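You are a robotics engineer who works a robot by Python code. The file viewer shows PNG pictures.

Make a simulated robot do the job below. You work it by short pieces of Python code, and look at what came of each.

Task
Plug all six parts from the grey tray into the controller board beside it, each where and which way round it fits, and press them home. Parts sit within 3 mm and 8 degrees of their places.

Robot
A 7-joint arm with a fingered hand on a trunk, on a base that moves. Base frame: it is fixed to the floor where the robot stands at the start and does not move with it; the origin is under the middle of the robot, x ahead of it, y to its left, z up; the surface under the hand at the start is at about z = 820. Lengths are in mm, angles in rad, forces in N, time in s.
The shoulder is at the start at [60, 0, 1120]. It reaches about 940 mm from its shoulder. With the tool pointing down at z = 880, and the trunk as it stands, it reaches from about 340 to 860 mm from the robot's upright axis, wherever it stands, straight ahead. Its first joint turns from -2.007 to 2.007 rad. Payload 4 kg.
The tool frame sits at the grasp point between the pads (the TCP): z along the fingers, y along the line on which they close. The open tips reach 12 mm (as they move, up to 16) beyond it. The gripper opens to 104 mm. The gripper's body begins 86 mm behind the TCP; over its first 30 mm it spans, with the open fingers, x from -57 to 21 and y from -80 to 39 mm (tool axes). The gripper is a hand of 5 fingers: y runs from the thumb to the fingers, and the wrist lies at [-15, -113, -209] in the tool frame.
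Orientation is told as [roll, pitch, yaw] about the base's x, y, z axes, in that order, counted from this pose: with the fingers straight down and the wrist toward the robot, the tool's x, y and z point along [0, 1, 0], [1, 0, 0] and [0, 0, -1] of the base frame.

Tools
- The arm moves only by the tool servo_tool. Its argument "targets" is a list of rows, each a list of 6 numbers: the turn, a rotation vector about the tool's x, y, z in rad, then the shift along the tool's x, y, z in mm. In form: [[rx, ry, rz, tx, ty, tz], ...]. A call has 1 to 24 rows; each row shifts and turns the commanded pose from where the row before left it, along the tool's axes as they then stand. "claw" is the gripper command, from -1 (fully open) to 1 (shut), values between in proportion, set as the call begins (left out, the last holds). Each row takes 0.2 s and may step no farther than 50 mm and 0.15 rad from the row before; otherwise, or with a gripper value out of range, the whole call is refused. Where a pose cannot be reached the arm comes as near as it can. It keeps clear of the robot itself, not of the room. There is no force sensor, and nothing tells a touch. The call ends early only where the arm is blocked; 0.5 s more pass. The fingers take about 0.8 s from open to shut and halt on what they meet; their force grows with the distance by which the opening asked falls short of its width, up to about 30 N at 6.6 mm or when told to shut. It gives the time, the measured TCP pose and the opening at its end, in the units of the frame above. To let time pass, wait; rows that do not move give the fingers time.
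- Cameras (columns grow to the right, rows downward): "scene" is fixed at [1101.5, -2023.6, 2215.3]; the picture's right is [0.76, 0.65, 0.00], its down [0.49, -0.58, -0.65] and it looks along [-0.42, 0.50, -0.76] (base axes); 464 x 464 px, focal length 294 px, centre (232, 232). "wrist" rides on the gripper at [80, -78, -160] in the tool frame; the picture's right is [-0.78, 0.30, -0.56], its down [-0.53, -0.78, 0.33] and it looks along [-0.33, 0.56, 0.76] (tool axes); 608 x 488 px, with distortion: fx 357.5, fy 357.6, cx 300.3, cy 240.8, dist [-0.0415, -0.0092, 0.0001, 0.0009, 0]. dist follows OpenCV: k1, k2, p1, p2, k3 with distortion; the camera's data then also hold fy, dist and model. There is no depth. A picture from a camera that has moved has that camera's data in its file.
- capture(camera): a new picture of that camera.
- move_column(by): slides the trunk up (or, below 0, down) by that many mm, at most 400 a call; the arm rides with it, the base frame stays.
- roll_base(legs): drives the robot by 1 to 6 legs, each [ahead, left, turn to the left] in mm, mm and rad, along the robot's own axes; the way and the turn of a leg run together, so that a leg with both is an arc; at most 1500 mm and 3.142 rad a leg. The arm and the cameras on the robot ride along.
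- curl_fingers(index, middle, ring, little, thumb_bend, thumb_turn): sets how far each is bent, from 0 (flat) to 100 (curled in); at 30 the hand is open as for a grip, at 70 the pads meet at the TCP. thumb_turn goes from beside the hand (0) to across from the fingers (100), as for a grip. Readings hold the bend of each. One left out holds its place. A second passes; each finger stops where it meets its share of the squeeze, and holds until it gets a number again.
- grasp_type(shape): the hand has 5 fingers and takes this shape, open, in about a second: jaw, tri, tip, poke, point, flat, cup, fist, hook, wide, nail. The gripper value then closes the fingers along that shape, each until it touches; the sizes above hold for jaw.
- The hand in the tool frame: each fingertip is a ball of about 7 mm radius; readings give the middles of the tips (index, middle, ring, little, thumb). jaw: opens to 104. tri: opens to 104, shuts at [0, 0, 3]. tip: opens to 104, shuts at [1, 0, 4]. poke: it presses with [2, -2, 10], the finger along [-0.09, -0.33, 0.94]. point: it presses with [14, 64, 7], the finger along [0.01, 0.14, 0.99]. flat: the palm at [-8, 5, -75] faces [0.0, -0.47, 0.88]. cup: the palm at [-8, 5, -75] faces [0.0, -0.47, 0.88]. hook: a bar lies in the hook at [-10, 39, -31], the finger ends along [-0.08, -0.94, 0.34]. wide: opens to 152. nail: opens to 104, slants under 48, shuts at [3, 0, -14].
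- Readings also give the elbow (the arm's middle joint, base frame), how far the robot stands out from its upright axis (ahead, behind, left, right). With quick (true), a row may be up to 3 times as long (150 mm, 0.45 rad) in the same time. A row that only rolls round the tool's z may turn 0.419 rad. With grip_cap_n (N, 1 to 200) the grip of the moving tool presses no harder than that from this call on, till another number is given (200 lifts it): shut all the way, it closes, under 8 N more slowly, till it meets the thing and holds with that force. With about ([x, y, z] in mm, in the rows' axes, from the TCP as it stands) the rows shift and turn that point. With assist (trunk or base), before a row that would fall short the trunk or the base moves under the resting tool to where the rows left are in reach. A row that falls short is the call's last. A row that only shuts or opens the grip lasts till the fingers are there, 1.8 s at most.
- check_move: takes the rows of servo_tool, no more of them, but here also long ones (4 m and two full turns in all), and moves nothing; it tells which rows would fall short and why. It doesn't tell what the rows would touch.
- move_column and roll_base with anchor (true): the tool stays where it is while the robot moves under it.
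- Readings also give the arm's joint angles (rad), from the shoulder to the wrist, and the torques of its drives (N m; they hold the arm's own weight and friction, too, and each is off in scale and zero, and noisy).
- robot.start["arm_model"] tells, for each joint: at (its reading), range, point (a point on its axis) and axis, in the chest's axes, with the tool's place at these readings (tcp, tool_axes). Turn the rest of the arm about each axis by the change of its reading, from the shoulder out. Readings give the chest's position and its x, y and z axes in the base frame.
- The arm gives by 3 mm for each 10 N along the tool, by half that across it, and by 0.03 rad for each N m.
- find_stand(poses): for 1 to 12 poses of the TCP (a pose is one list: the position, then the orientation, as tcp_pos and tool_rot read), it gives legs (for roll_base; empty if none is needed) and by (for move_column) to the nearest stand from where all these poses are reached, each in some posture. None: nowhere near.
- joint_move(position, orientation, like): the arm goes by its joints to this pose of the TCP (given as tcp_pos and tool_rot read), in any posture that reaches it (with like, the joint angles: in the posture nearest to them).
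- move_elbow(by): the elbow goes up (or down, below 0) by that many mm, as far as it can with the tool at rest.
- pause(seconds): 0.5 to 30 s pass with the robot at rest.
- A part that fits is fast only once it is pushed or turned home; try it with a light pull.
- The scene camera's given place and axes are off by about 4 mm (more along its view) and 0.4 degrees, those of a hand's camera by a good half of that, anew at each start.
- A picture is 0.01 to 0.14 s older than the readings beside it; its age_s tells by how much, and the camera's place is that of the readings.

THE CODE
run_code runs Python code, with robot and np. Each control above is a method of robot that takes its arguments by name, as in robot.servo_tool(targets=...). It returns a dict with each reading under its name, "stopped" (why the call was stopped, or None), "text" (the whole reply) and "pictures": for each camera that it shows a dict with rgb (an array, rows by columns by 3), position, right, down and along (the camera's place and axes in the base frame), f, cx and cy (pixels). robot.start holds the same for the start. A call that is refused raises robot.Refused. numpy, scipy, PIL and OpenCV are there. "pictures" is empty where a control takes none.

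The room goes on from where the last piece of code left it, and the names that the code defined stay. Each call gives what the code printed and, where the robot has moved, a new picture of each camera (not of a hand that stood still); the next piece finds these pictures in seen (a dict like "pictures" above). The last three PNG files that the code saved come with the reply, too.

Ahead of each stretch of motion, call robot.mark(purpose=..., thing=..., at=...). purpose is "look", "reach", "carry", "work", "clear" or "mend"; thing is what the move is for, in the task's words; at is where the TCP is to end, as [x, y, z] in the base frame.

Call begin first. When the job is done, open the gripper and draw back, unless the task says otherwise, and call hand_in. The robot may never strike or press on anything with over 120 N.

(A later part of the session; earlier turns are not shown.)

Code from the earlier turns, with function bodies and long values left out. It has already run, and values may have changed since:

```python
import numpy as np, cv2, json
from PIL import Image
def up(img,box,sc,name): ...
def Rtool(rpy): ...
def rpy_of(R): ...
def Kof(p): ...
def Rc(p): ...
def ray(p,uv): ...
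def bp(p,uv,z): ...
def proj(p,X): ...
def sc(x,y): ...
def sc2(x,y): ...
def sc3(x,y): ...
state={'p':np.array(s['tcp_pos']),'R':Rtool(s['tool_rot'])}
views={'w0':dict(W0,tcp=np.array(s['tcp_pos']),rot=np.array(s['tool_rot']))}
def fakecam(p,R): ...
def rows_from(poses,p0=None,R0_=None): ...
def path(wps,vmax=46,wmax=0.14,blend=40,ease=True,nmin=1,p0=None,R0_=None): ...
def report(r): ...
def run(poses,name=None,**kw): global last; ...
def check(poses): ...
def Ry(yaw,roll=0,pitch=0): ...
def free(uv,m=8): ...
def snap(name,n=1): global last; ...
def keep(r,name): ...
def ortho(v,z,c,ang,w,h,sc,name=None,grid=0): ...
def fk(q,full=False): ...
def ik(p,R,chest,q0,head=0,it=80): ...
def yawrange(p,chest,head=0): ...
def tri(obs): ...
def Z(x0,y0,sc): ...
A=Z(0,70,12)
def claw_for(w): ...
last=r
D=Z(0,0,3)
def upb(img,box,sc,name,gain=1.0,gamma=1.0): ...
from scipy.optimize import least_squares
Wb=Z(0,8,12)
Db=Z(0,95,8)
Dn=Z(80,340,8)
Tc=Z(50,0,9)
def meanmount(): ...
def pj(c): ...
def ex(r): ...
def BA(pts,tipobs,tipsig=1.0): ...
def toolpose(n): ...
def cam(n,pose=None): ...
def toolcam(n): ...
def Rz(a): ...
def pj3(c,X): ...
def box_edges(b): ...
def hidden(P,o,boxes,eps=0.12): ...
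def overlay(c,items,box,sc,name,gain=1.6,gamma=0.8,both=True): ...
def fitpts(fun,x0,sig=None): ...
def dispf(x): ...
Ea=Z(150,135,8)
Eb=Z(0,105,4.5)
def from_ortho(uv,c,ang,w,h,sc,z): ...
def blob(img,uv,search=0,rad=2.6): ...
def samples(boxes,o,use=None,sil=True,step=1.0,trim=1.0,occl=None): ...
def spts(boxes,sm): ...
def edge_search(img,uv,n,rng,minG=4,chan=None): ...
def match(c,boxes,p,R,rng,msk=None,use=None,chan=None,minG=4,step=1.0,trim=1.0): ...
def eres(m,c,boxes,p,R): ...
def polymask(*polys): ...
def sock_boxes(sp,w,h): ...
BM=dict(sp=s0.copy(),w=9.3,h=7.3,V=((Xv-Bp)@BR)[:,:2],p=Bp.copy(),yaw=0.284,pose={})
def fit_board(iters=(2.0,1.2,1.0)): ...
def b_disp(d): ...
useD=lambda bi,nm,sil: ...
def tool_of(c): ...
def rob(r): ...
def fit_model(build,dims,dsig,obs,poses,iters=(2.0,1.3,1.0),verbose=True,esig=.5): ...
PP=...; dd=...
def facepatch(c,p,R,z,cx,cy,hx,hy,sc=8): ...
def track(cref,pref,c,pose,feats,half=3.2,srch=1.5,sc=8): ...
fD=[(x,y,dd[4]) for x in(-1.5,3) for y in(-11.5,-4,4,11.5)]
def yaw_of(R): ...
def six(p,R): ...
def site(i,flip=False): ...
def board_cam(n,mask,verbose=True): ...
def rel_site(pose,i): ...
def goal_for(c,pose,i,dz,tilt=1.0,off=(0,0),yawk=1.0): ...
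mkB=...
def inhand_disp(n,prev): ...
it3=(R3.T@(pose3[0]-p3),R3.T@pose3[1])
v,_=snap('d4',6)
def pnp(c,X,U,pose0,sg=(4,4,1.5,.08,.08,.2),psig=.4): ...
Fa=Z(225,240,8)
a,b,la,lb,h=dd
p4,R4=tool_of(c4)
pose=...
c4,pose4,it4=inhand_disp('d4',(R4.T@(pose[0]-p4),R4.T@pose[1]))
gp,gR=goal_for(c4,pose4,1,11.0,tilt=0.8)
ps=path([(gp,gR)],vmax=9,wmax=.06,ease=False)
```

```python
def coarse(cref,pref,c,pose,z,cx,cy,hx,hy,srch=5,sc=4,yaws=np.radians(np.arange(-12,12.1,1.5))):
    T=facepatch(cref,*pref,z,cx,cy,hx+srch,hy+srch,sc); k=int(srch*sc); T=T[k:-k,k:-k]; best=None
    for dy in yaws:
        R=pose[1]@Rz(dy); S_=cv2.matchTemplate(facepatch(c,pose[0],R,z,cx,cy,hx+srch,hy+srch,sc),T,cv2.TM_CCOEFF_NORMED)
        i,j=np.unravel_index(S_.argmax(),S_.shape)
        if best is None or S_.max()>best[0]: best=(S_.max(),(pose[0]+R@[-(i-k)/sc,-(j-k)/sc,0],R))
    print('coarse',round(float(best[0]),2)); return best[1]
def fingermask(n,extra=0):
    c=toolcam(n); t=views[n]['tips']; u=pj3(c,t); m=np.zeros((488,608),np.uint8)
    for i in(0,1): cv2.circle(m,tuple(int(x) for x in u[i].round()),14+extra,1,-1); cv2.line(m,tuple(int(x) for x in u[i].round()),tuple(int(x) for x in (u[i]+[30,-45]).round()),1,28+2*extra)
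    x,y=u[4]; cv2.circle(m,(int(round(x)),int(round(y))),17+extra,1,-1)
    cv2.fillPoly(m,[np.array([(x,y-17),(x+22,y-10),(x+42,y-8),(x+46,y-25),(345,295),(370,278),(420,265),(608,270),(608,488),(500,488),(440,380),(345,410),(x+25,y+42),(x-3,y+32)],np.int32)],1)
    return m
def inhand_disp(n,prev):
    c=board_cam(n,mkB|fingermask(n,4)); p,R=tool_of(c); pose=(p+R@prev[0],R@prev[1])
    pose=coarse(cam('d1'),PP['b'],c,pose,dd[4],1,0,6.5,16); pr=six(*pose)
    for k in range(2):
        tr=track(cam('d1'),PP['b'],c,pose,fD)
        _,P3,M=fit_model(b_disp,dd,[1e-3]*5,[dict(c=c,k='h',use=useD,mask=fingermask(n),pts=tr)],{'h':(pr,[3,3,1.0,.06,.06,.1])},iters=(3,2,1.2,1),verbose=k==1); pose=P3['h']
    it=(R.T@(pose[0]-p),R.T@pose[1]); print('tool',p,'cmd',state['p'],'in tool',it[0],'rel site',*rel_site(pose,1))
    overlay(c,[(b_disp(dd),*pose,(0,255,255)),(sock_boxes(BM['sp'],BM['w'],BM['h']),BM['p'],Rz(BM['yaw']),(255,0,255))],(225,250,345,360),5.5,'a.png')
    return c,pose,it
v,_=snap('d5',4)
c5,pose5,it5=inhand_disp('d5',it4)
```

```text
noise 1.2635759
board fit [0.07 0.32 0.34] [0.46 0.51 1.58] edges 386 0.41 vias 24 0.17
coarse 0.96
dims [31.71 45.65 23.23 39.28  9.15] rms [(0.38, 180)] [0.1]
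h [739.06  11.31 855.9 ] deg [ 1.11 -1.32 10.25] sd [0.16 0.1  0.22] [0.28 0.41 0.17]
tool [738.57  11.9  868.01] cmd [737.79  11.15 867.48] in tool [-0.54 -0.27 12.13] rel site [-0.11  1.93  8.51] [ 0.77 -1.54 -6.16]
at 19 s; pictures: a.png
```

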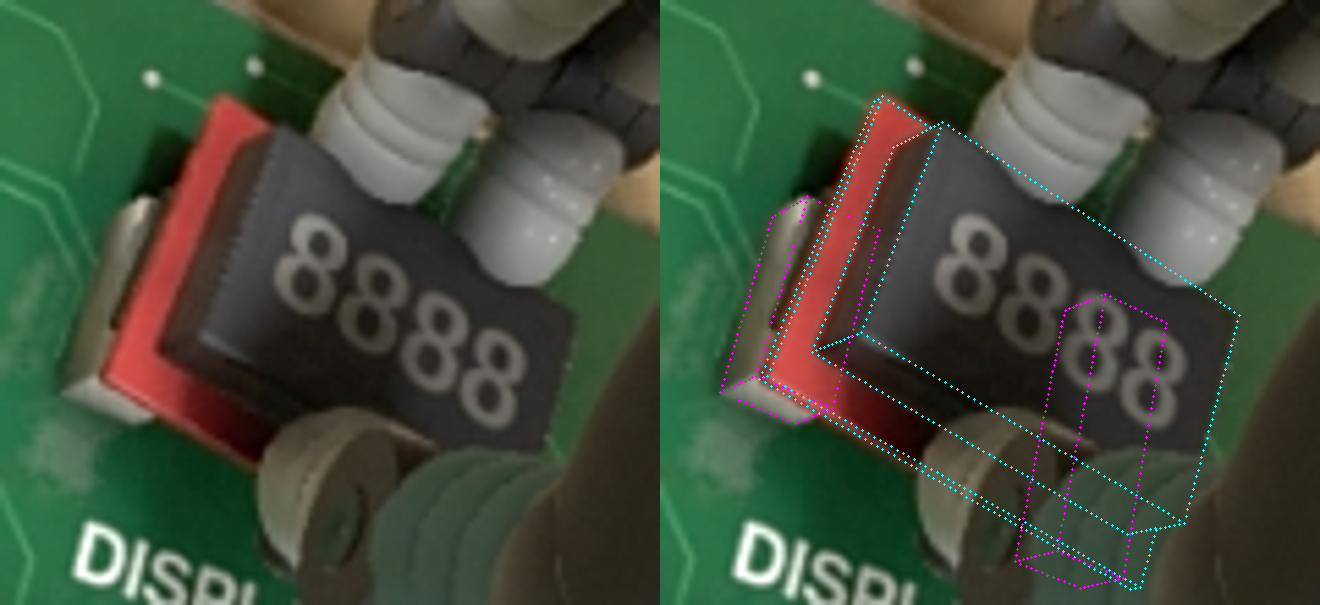

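```python
gp,gR=goal_for(c5,pose5,1,9.3,tilt=0.6)
print(gp,np.degrees(rpy_of(gR)))
ps=path([(gp,gR)],vmax=9,wmax=.06,ease=False)
r=run(ps,'d6')
c6,pose6,it6=inhand_disp('d6',it5)
```

```text
[738.45   9.34 868.27] [-1.14 -2.37 16.05]
t 20.0 stopped None tcp [739.2, 8.8, 870.1] [-0.015, -0.039, 0.276] w 18.0 err [ 0.75 -0.54  1.83] rerr [ 4.08  3.65 -3.87]
  q [1.419, 1.117, 0.878, 1.573, -0.49, 0.33, -0.717] tips [[8.6, 16.5, 4.3], [-8.1, 16.1, 2.7], [-24.7, -4.3, -66.1], [-37.2, -5.4, -70.9], [-1.2, -18.6, 3.5]]
noise 1.178227
board fit [-0.62  0.72 -0.45] [-1.21  0.44  0.4 ] edges 429 0.4 vias 24 0.14
coarse 0.97
dims [31.71 45.65 23.23 39.28  9.15] rms [(0.29, 180)] [0.08]
h [739.02   9.23 857.43] deg [ 0.89 -0.75 16.19] sd [0.16 0.09 0.21] [0.27 0.37 0.16]
tool [738.76   9.74 869.32] cmd [738.45   9.34 868.27] in tool [-0.37 -0.35 11.89] rel site [-0.74 -0.05 10.04] [ 0.64 -0.97 -0.22]
at 20 s; pictures: scene, wrist, a.png
```

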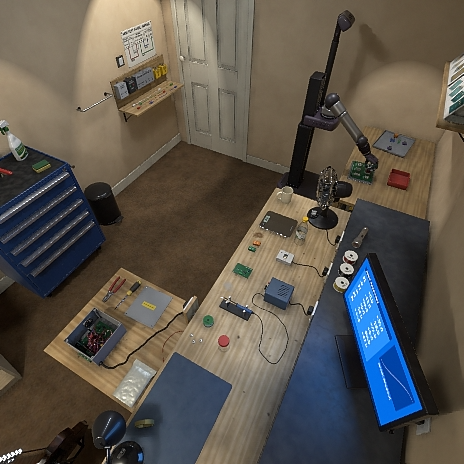

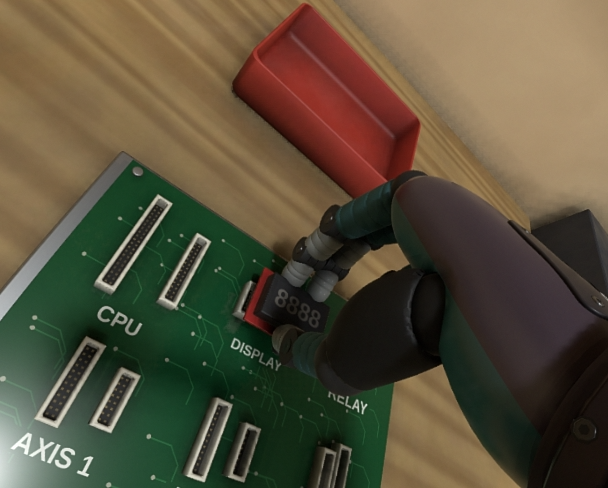

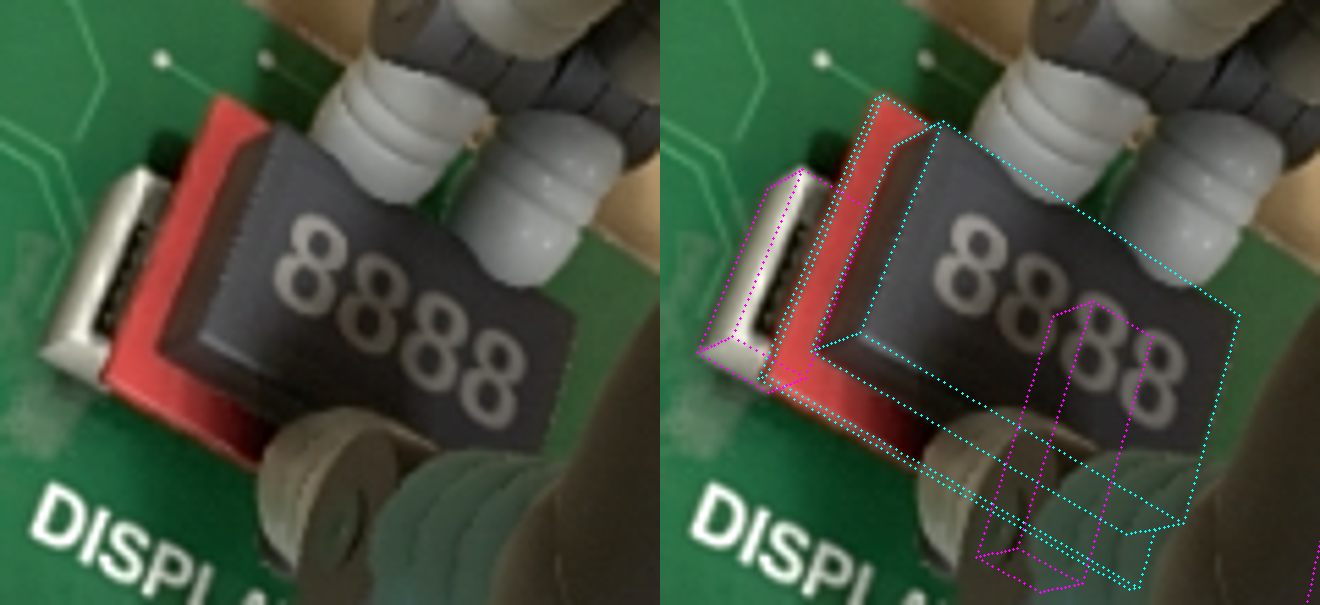

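```python
gp,gR=goal_for(c6,pose6,1,1.5,tilt=0.3)
print(gp,np.degrees(rpy_of(gR)))
p0=state['p']; mid=np.r_[gp[:2],p0[2]-2]
ps=[(mid,gR),((mid+gp)/2,gR),(gp,gR)]
tq0=np.array(last['joint torques'])
r=run(ps,'d7'); print(tq0,np.array(r['joint torques']))
c7,pose7,it7=inhand_disp('d7',it6)
```

```text
[739.1    9.55 859.72] [-1.34 -2.08 16.28]
t 20.8 stopped None tcp [740.8, 10.0, 863.3] [-0.027, -0.036, 0.286] w 18.1 err [1.7  0.45 3.58] rerr [-3.62 -0.71  1.74]
  q [1.407, 1.122, 0.867, 1.567, -0.499, 0.319, -0.723] tips [[8.6, 16.5, 4.3], [-9.1, 15.6, 3.3], [-24.7, -4.3, -66.1], [-37.2, -5.4, -70.9], [0.3, -17.4, 2.8]]
noise 3.6321826
[ -0.23 -17.65   6.55  -3.11   0.04  -0.51  -0.1 ] [ -0.29 -15.01   3.5   -0.96  -0.14   0.04  -0.18]
board fit [-0.06  0.01  0.88] [-1.27  0.61  0.69] edges 413 0.43 vias 23 0.18
coarse 0.96
dims [31.71 45.65 23.23 39.28  9.15] rms [(0.29, 170)] [0.08]
h [740.51   9.49 852.85] deg [-0.03 -0.29 16.27] sd [0.16 0.09 0.21] [0.28 0.38 0.17]
tool [740.29  10.3  864.34] cmd [739.1    9.55 859.72] in tool [-0.51 -0.41 11.5 ] rel site [ 0.78 -0.22  5.46] [-0.11 -0.27 -0.14]
at 21 s; pictures: scene, wrist, a.png
```

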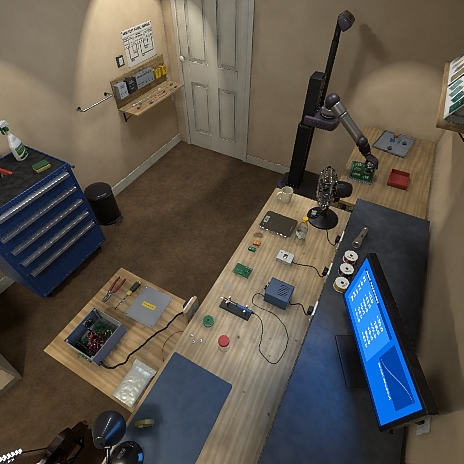

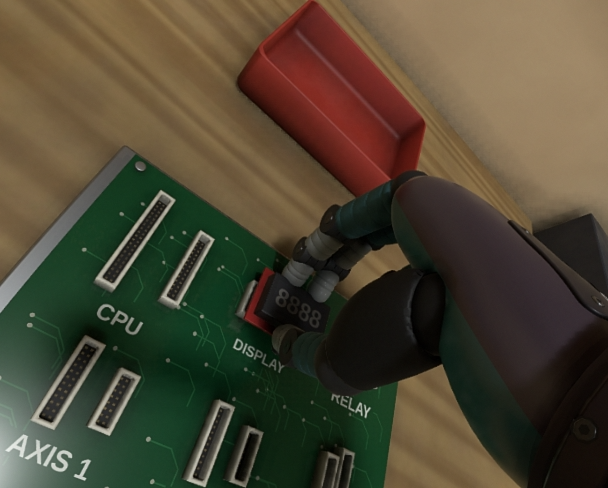

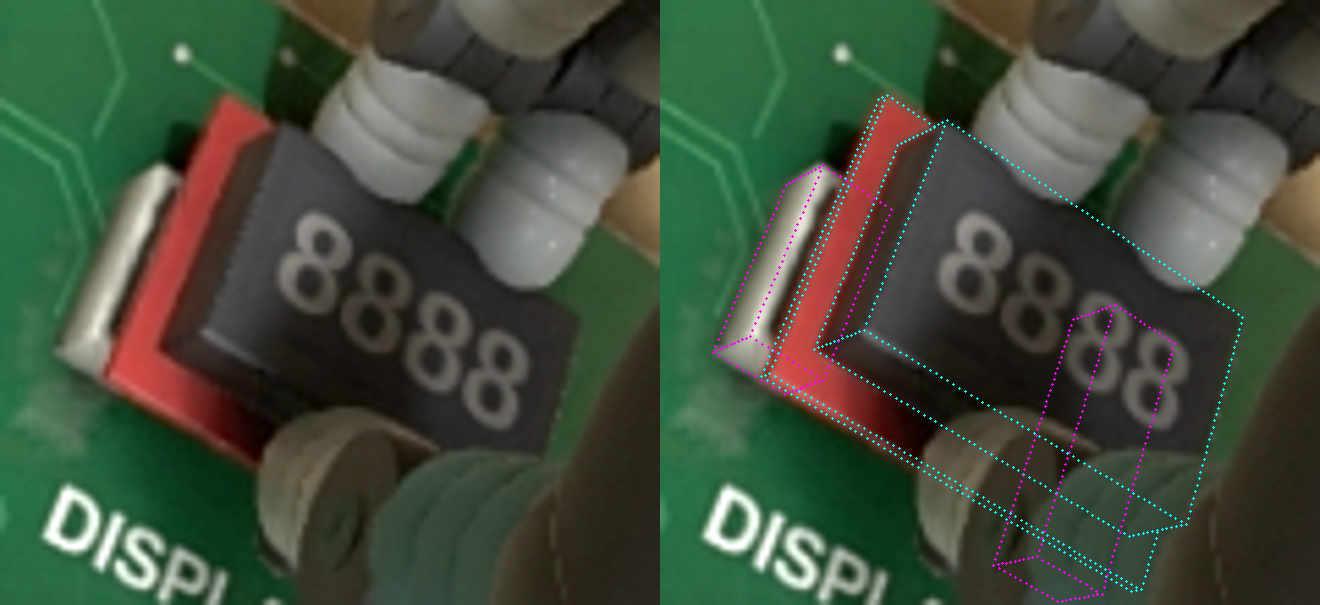

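```python
def tri2(obs):
    A_=np.zeros((3,3));b_=np.zeros(3);L=[]
    for n,uv in obs:
        v=cam(n); d=ray(v,[uv])[0]; M_=np.eye(3)-np.outer(d,d); A_+=M_;b_+=M_@v['position'];L.append((M_,v['position']))
    X=np.linalg.solve(A_,b_); return X,np.array([np.linalg.norm(M_@(X-o)) for M_,o in L])
print('green strip bottom -y',tri2([('w0',Wb(637,686)),('d0',Db(468,912)),('d1',Ea(537,1057)),('t0',Tc(197,42))]))
print('green strip bottom +y',tri2([('w0',Wb(297,493)),('d0',Db(112,505)),('d1',Ea(110,650))]))
print('green body bottom -y',tri2([('w0',Wb(653,650)),('d0',Db(480,893)),('d1',Ea(590,1052))]))
print('green body bottom +y',tri2([('d0',Db(82,440)),('d1',Ea(117,590))]))
print('green top -y',tri2([('w0',Wb(655,553)),('d0',Db(484,797)),('d1',Ea(686,975))]))
print('purple strip corner',tri2([('w0',Wb(777,452)),('t0',Tc(648,97)),('d1',Ea(826,630))]))
c=BM['cams']['d3']
bx=[(x,y,L-3.2,BM['w']-3.2,1.0,BM['h']) for x,y,L in BM['sp']]
def wire(c,items,box,sc,name,gain=1.2):
    x0,y0,x1,y1=box
    im=np.array(Image.fromarray(np.clip(c['rgb'][y0:y1,x0:x1]*gain,0,255).astype(np.uint8)).resize((int((x1-x0)*sc),int((y1-y0)*sc)),Image.BICUBIC)); raw=im.copy()
    for boxes,p,R,col in items:
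        for b in boxes:
            for a,bb,*_ in box_edges(b):
                P=a+(bb-a)*np.linspace(0,1,max(3,int(np.linalg.norm(bb-a)*2)))[:,None]
                for u in (pj3(c,P@R.T+p)-[x0,y0]+.5)*sc: cv2.circle(im,(int(u[0]),int(u[1])),1,col,-1)
    Image.fromarray(np.hstack([raw,im])).save(name)
wire(c,[(bx,BM['p'],Rz(BM['yaw']),(255,0,255))],(130,197,172,245),15,'a.png')
wire(BM['cams']['b1'],[(bx,BM['p'],Rz(BM['yaw']),(255,0,255))],(205,262,252,305),14,'b.png')
```

```text
green strip bottom -y (array([762.72, 568.56, 824.31]), array([0.18, 0.09, 0.15, 0.15]))
green strip bottom +y (array([756.94, 605.83, 825.11]), array([0.35, 0.28, 0.27]))
green body bottom -y (array([762.11, 566.7 , 832.14]), array([0.28, 0.15, 0.36]))
green body bottom +y (array([756.4 , 607.35, 831.68]), array([0., 0.]))
green top -y (array([762.23, 567.15, 846.94]), array([0.17, 0.14, 0.14]))
purple strip corner (array([802.82, 580.15, 824.78]), array([0.23, 0.17, 0.16]))
at 21 s; pictures: a.png, b.png
```

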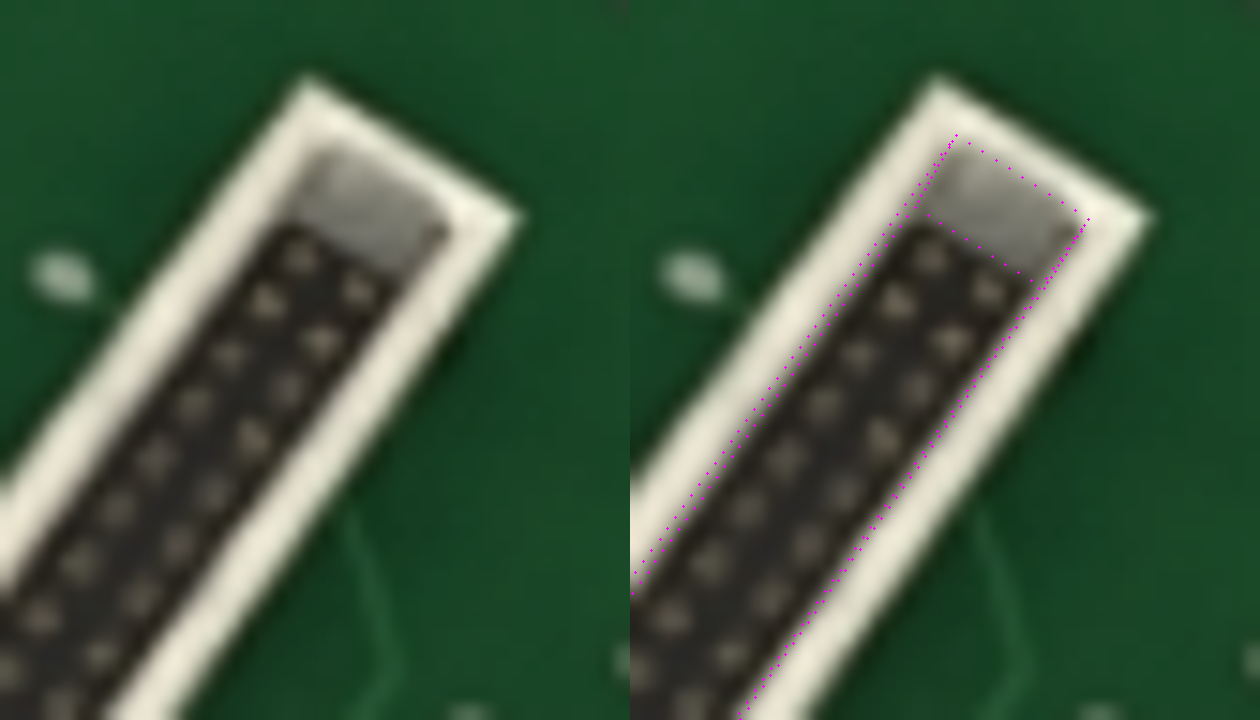

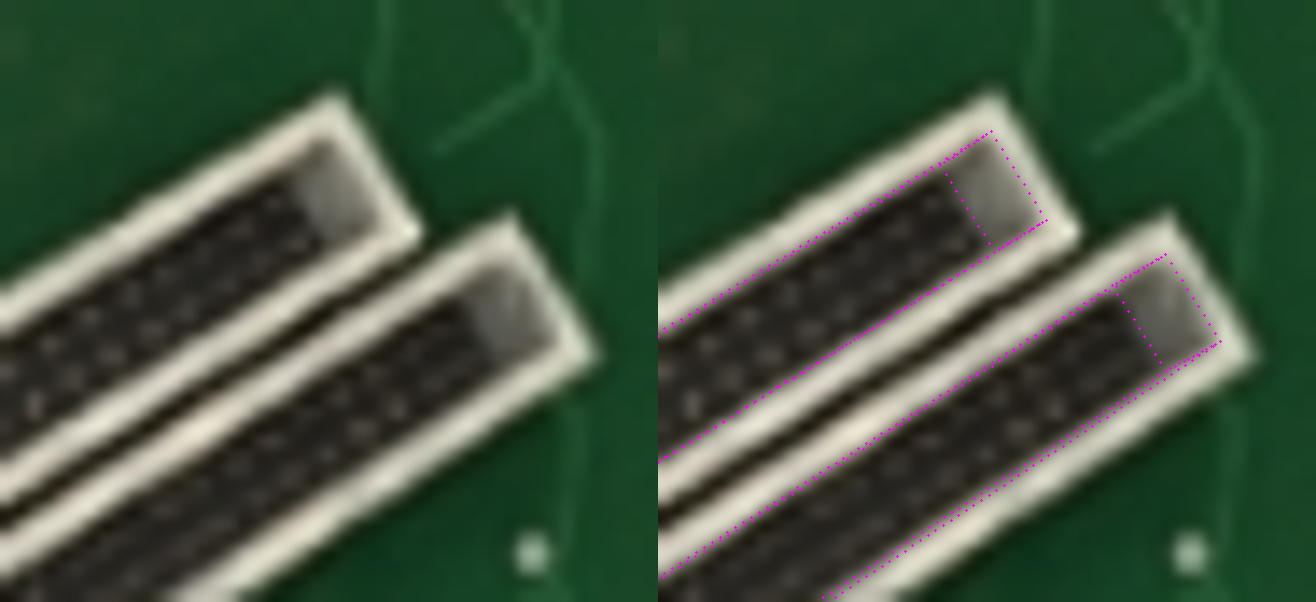

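```python
RB=Rz(BM['yaw']); R=state['R']; p0=state['p'].copy()
robot.mark(purpose="work",thing="display module",at=[739,9.5,857])
offs=[(-1.0,0,1.0),(-1.8,0.9,1.0),(-2.0,-0.9,1.0),(-0.9,-0.3,0.5),(-0.9,0,0)]
ps=[(p0+RB@np.array(o),R) for o in offs]
r=run(ps,'d8'); print(np.array(r['joint torques']))
c8,pose8,it8=inhand_disp('d8',it7)
```

```text
t 22.0 stopped None tcp [740.5, 9.8, 863.1] [-0.026, -0.037, 0.288] w 18.8 err [2.26 0.5  3.38] rerr [-2.38 -1.39  3.78]
  q [1.41, 1.126, 0.871, 1.567, -0.499, 0.321, -0.726] tips [[8.6, 16.5, 4.3], [-9.1, 15.6, 3.3], [-24.7, -4.3, -66.1], [-37.2, -5.4, -70.9], [0.3, -17.4, 2.8]]
noise 1.0867692
[ -0.52 -15.72   3.56  -2.19  -0.23  -0.06  -0.17]
board fit [-0.41 -0.23  0.78] [-0.89 -0.39  1.33] edges 412 0.42 vias 24 0.18
coarse 0.96
dims [31.71 45.65 23.23 39.28  9.15] rms [(0.29, 173)] [0.07]
h [740.49   9.41 852.61] deg [ 0.02 -0.5  16.16] sd [0.16 0.09 0.21] [0.27 0.37 0.17]
tool [739.93  10.07 864.22] cmd [738.24   9.3  859.72] in tool [-0.47 -0.07 11.63] rel site [ 0.72 -0.29  5.22] [-0.12 -0.48 -0.25]
at 22 s; pictures: scene, wrist, a.png
```

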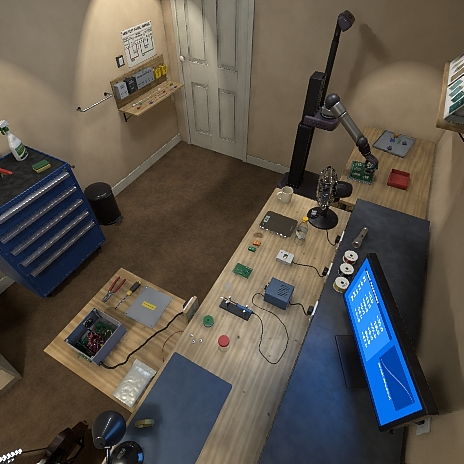

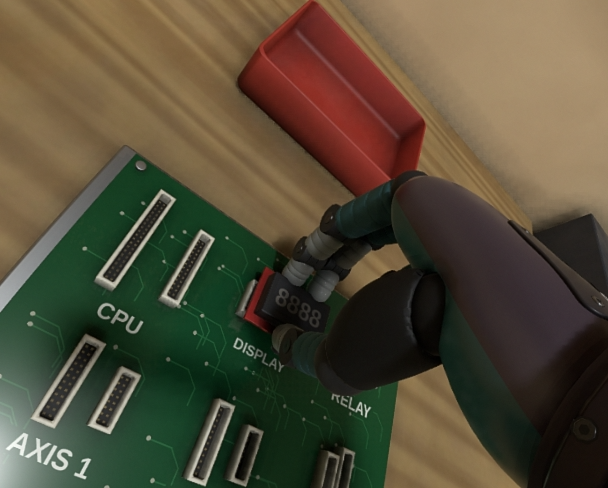

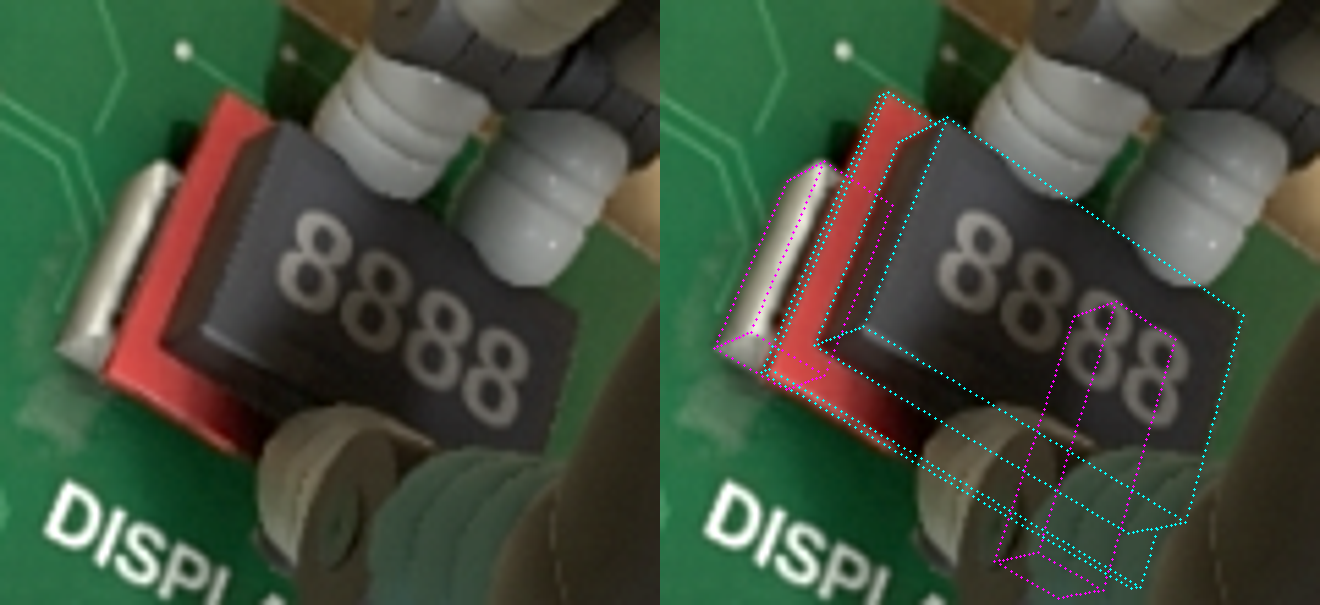

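```python
R=state['R']; p0=state['p'].copy()
ps=[(p0+RB@np.array([-.2,0,-2.5]),R),(p0+RB@np.array([-.4,0,-5]),R)]
r=run(ps,'d9'); print(np.array(r['joint torques']))
c9,pose9,it9=inhand_disp('d9',it8)
```

```text
t 22.6 stopped None tcp [738.7, 9.6, 861.5] [-0.029, -0.038, 0.285] w 19.3 err [0.85 0.42 6.78] rerr [-4.98 -3.19  0.67]
  q [1.407, 1.129, 0.866, 1.567, -0.501, 0.312, -0.726] tips [[8.6, 16.5, 4.3], [-9.1, 15.6, 3.3], [-24.7, -4.3, -66.1], [-37.2, -5.4, -70.9], [0.3, -17.4, 2.8]]
noise 2.3508136
[ -1.22 -13.23   2.06  -0.77  -0.35   0.3   -0.12]
board fit [ 0.78  0.56 -0.03] [0.61 0.29 0.4 ] edges 400 0.43 vias 23 0.13
coarse 0.96
dims [31.71 45.65 23.23 39.28  9.15] rms [(0.44, 158)] [0.07]
h [740.08   9.46 850.7 ] deg [-0.29 -0.23 16.07] sd [0.18 0.1  0.23] [0.27 0.37 0.17]
tool [739.89  10.13 861.73] cmd [737.85   9.18 854.72] in tool [-0.36 -0.42 11.04] rel site [ 0.35 -0.12  3.32] [-0.34 -0.14 -0.34]
at 23 s; pictures: scene, wrist, a.png
```

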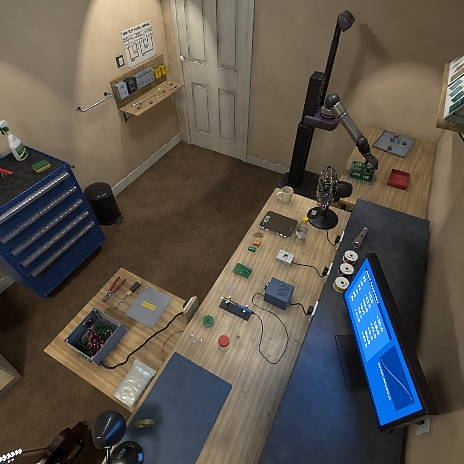

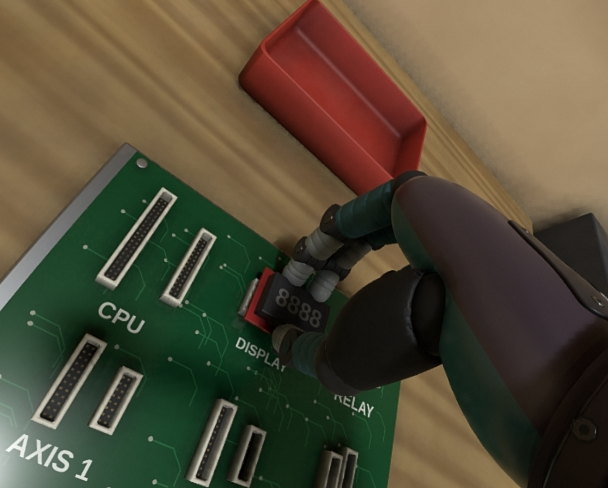

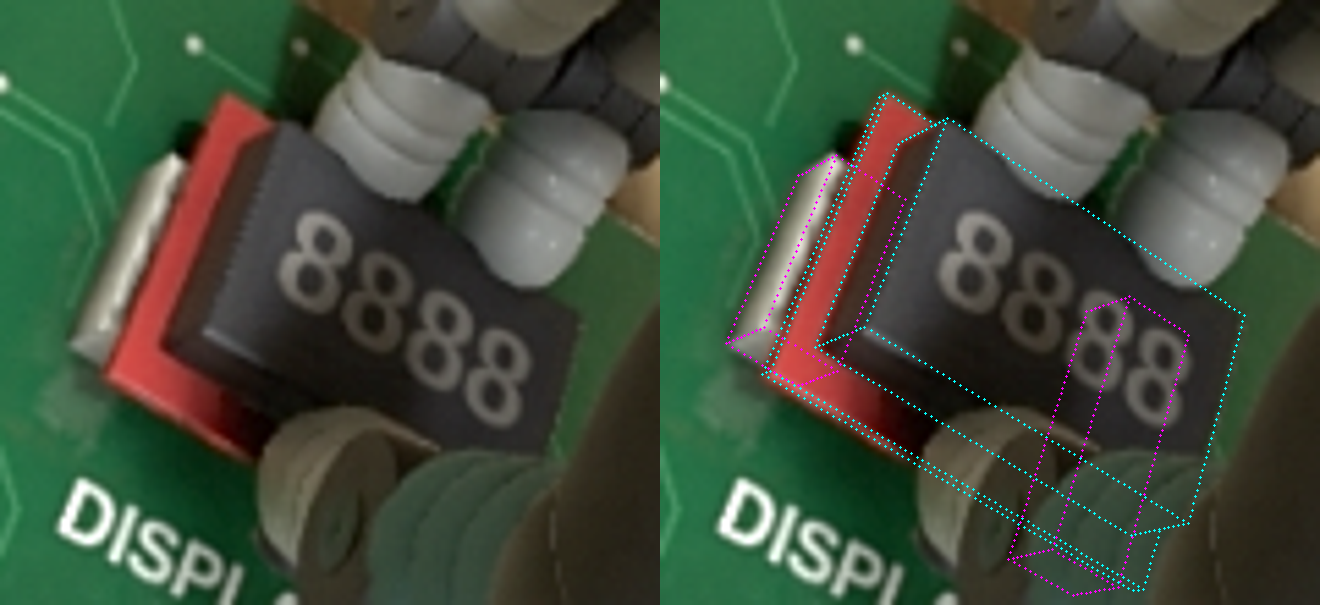

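```python
R=state['R']; p0=state['p'].copy()
ps=[(p0+RB@np.array([0,0,-3.5]),R),(p0+RB@np.array([0,0,-7]),R)]
r=run(ps,'d10'); print(np.array(r['joint torques']))
c10,pose10,it10=inhand_disp('d10',it9)
```

```text
t 23.3 stopped None tcp [741.2, 8.6, 858.0] [-0.032, -0.04, 0.287] w 19.6 err [ 3.35 -0.58 10.28] rerr [-7.29 -5.95  2.55]
  q [1.403, 1.138, 0.86, 1.564, -0.503, 0.307, -0.73] tips [[8.2, 15.1, 4.1], [-8.0, 15.4, 3.0], [-24.7, -4.3, -66.1], [-37.2, -5.4, -70.9], [0.3, -17.4, 2.8]]
noise 1.0922424
[ -1.27 -11.06   0.23  -0.5   -0.55   0.57  -0.24]
board fit [-0.37  0.67  0.01] [-0.75  0.56 -1.28] edges 386 0.43 vias 22 0.1
coarse 0.97
dims [31.71 45.65 23.23 39.28  9.15] rms [(0.32, 169)] [0.07]
h [739.99   9.39 847.38] deg [ 0.03  0.13 16.45] sd [0.17 0.09 0.22] [0.27 0.36 0.17]
tool [740.01   9.85 858.24] cmd [737.85   9.18 847.72] in tool [-0.1  -0.56 10.85] rel site [ 0.25 -0.17 -0.  ] [0.07 0.11 0.04]
at 23 s; pictures: scene, wrist, a.png
```

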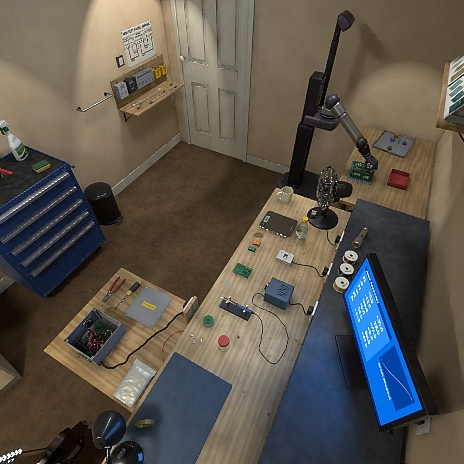

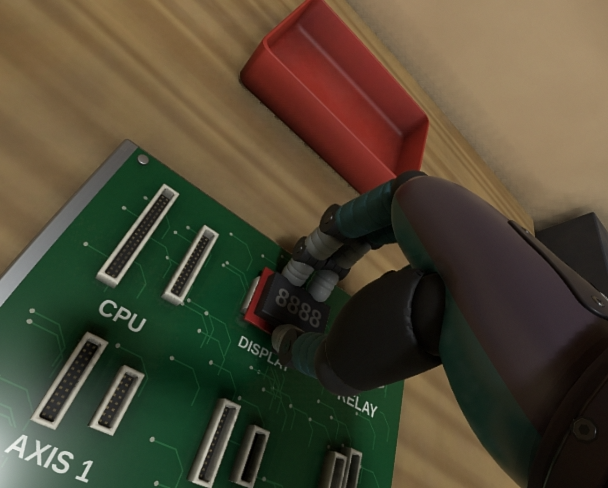

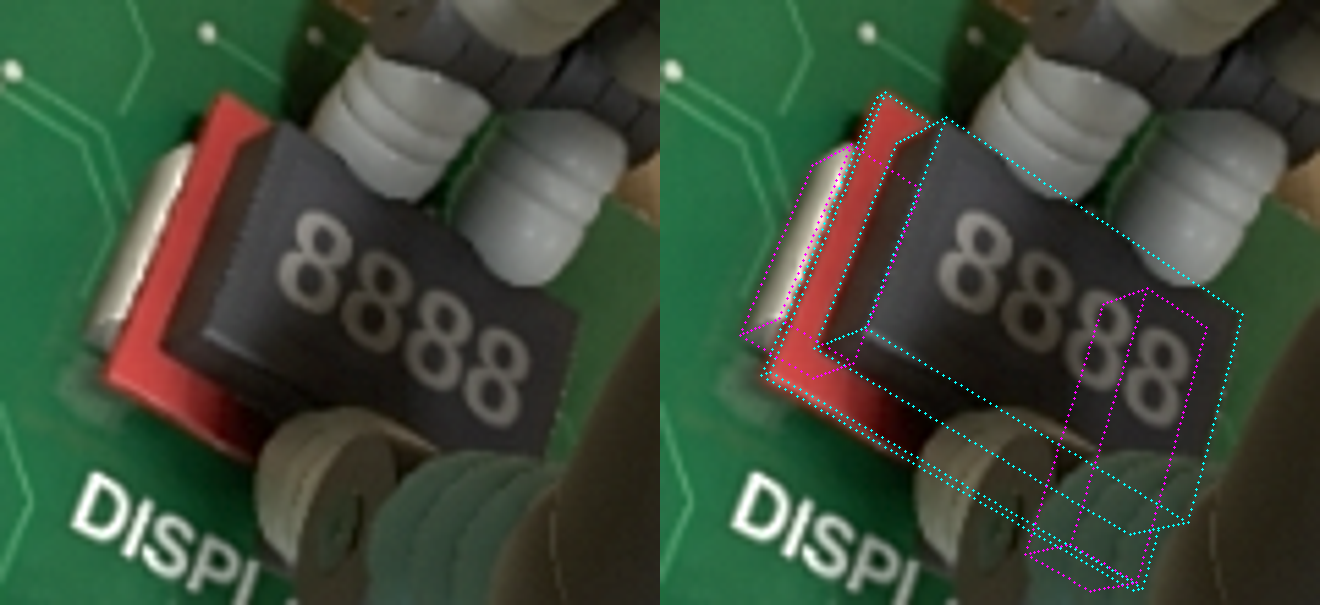

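```python
R=state['R']; p0=state['p'].copy()
r=run([(p0+[0,0,-3.0],R)],'d11'); print(np.array(r['joint torques']))
c11,pose11,it11=inhand_disp('d11',it10)
```

```text
t 23.7 stopped None tcp [741.2, 8.9, 857.9] [-0.032, -0.041, 0.287] w 19.6 err [ 3.35 -0.28 13.18] rerr [-7.   -6.91  2.54]
  q [1.403, 1.14, 0.86, 1.564, -0.503, 0.304, -0.73] tips [[8.2, 15.1, 4.1], [-9.1, 16.3, 3.3], [-24.7, -4.3, -66.1], [-37.2, -5.4, -70.9], [0.3, -17.4, 2.8]]
noise 3.7040622
[-1.35 -9.22 -1.53  1.14 -0.74  0.8  -0.24]
board fit [-0.35  0.57  0.04] [-0.59  0.52 -1.12] edges 384 0.42 vias 22 0.1
coarse 0.97
dims [31.71 45.65 23.23 39.28  9.15] rms [(0.35, 171)] [0.07]
h [739.92   9.43 847.48] deg [ 0.1   0.1  16.51] sd [0.17 0.09 0.22] [0.27 0.37 0.17]
tool [740.05  10.06 858.12] cmd [737.85   9.18 844.72] in tool [-0.23 -0.73 10.64] rel site [ 0.19 -0.11  0.09] [0.12 0.07 0.1 ]
at 24 s; pictures: scene, wrist, a.png
```

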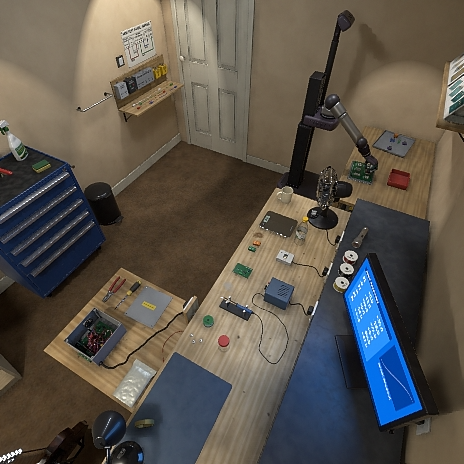

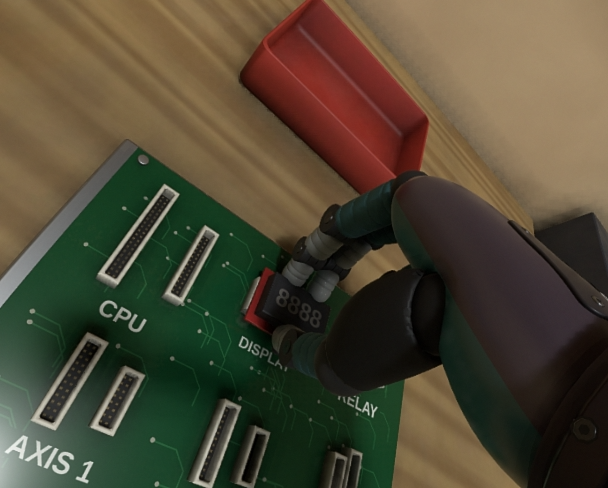

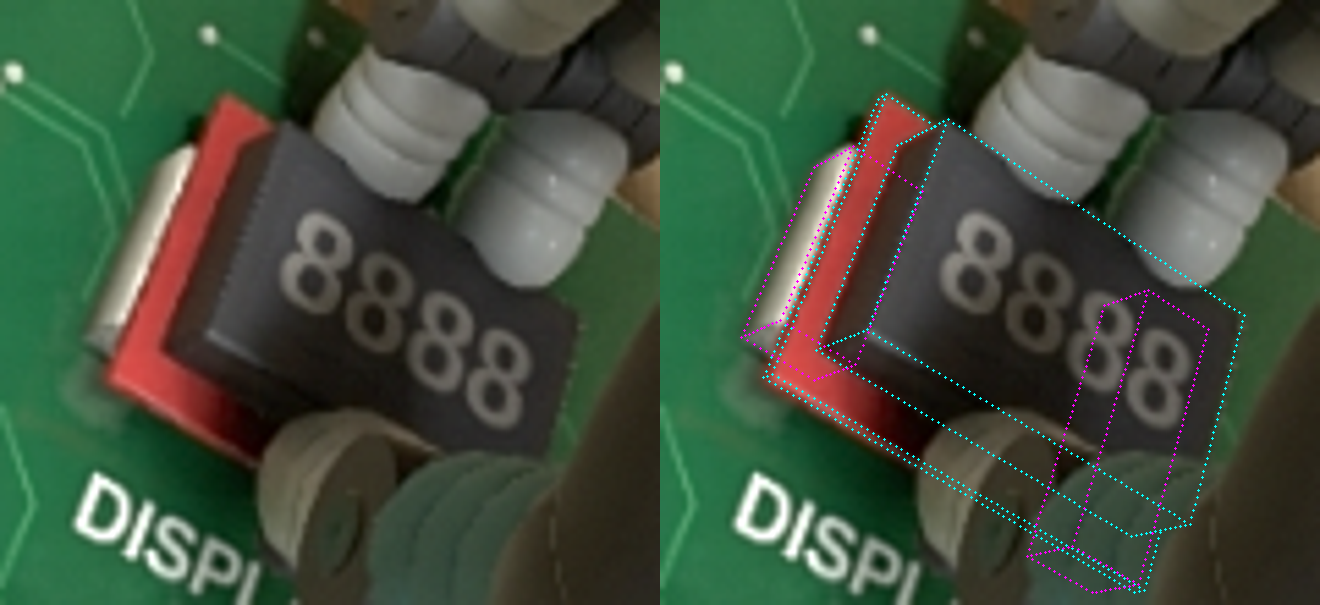

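```python
def fitclick(fun,x0,sg):
    x0=np.array(x0,float); sg=np.array(sg,float)
    sol=least_squares(lambda z:np.r_[z,fun(x0+z*sg)/.35],np.zeros(len(x0))); print('rms',(sol.fun[len(x0):]*.35).std().round(2)); return x0+sol.x*sg
CW,CT,C0,C1=cam('w0'),cam('t0'),cam('d0'),cam('d1')
def rr(c,pose,O): return np.concatenate([pj3(c,Rz(pose[2])@np.array(X)+[pose[0],pose[1],832.6])[0]-uv for X,uv in O])
# driver: part frame has the long strip (gold dot side) at +y
def fP(x):
    a,b,la,lb,h,ox=x[:6]; p1,p2=x[6:9],x[9:12]; A_,B_,la,lb=a/2,b/2,la/2,lb/2
    return np.concatenate([
     rr(C0,p1,[((A_,B_,0),Dn(517,917)),((-A_,B_,0),Dn(846,422)),((-A_,-B_,0),Dn(535,198)),((A_,-B_,0),Dn(163,686)),((ox+la,lb,h),Dn(575,800)),((ox+la,-lb,h),Dn(335,650)),((ox-la,-lb,h),Dn(576,325)),((ox-la,lb,h),Dn(792,475))]),
     rr(CT,p1,[((A_,B_,0),A(18,692)),((-A_,B_,0),A(742,640)),((-A_,-B_,0),A(610,259)),((ox+la,lb,h),A(130,452)),((ox-la,lb,h),A(590,432)),((ox+la,lb,0),A(146,585)),((ox-la,-lb,h),A(510,170))]),
     rr(C0,p2,[((A_,B_,0),Db(910,586)),((-A_,B_,0),Db(1171,308)),((A_,-B_,0),Db(598,368)),((ox+la,lb,h),Db(946,390)),((ox+la,-lb,h),Db(736,247)),((ox-la,-lb,h),Db(910,80)),((ox-la,lb,h),Db(1110,220)),((ox+la,lb,0),Db(927,477))]),
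     rr(C1,p2,[((A_,B_,0),Ea(883,626)),((A_,-B_,0),Ea(554,427)),((-A_,-B_,0),Ea(733,83)),((ox+la,lb,h),Ea(957,436)),((ox+la,-lb,h),Ea(735,296)),((ox-la,-lb,h),Ea(836,78)),((ox-la,lb,h),Ea(1040,213))])])
xp=fitclick(fP,[35,27,21,17,12,0,741,448,3.445,811,597,3.59],[5]*6+[5,5,.2]*2); print('driver',xp,np.degrees(xp[[8,11]]))
def fG(x):
    a,b,h=x[:3]; p=x[3:6]; A_,B_=a/2,b/2
    return np.concatenate([
     rr(C0,p,[((A_,-B_,h),Db(484,799)),((A_,B_,h),Db(700,692)),((-A_,B_,h),Db(300,228)),((-A_,-B_,h),Db(68,327)),((A_,-B_,-1.6),Db(480,897))]),
     rr(C1,p,[((A_,-B_,h),Ea(686,978)),((A_,B_,h),Ea(838,822)),((-A_,B_,h),Ea(362,338)),((-A_,-B_,h),Ea(184,490)),((A_,-B_,-1.6),Ea(590,1055)),((-A_,-B_,-1.6),Ea(112,592))])])
xg=fitclick(fG,[42,17,14,767,588,-1.43],[5,5,5,5,5,.2]); print('green',xg,np.degrees(xg[5]))
def fC(x):
    a,b,la,lb,h,ox=x[:6]; p=x[6:9]; A_,B_,la,lb=a/2,b/2,la/2,lb/2
    return np.concatenate([
     rr(C1,p,[((-A_,-B_,0),Eb(870,857)),((-A_,B_,0),Eb(664,1168)),((A_,B_,0),Eb(92,805)),((A_,-B_,0),Eb(385,515)),((ox+la,lb,h),Eb(250,777)),((ox+la,-lb,h),Eb(425,591)),((ox-la,-lb,h),Eb(680,772)),((ox-la,lb,h),Eb(532,962))]),
     rr(CW,p,[((-A_,-B_,0),Wb(527,762)),((-A_,B_,0),Wb(385,995)),((ox-la,lb,h),Wb(200,793)),((ox-la,lb,0),Wb(196,845)),((ox-la,-lb,h),Wb(292,655))]),
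     rr(C0,p,[((-A_,-B_,0),D(54,677))])])
xc=fitclick(fC,[60,36,30,25,8,3,713,590,1.85],[8]*6+[8,8,.2]); print('cpu',xc,np.degrees(xc[8]))
upb(views['d1']['rgb'],(0,108,75,208),10,'c.png',1.3)
def b_drv(d): return [(0,0,d[0],d[1],-1.6,0),(d[5],0,d[2],d[3],0,d[4]),(0,9.5,30,5,-8.2,-1.6),(0,-9.5,20,5,-8.2,-1.6)]
def b_cpu(d): return [(0,0,d[0],d[1],-1.6,0),(d[5],0,d[2],d[3],0,d[4]),(0,14.1,52,5,-8.2,-1.6),(0,-14.1,38,5,-8.2,-1.6)]
def b_grn(d): return [(0,0,d[0],d[1],-1.6,d[2]),(0,-5.25,38,5,-8.2,-1.6),(0,5.25,28,5,-8.2,-1.6)]
TP=lambda x:(np.r_[x[:2],832.6],Rz(x[2]))
its=[(b_drv(xp),*TP(xp[6:9]),(0,255,255)),(b_drv(xp),*TP(xp[9:12]),(0,255,255)),(b_cpu(xc),*TP(xc[6:9]),(0,255,255)),(b_grn(xg),*TP(xg[3:6]),(255,0,255))]
overlay(CW,its,(0,10,85,100),8,'a.png')
overlay(CT,its,(0,0,165,140),4.2,'b.png')
```

```text
rms 0.48
driver [ 35.68  26.97  21.84  17.43  14.13  -0.07 740.64 447.87   3.45 811.47 597.38   3.6 ] [197.45 206.15]
rms 0.35
green [ 41.08  16.05  13.78 767.27 588.25  -1.43] -81.81122945497623
rms 0.26
cpu [ 57.62  35.86  27.58  21.56   9.12   6.02 714.19 587.73   1.85] 106.1540180152695
at 24 s; pictures: c.png, a.png, b.png
```

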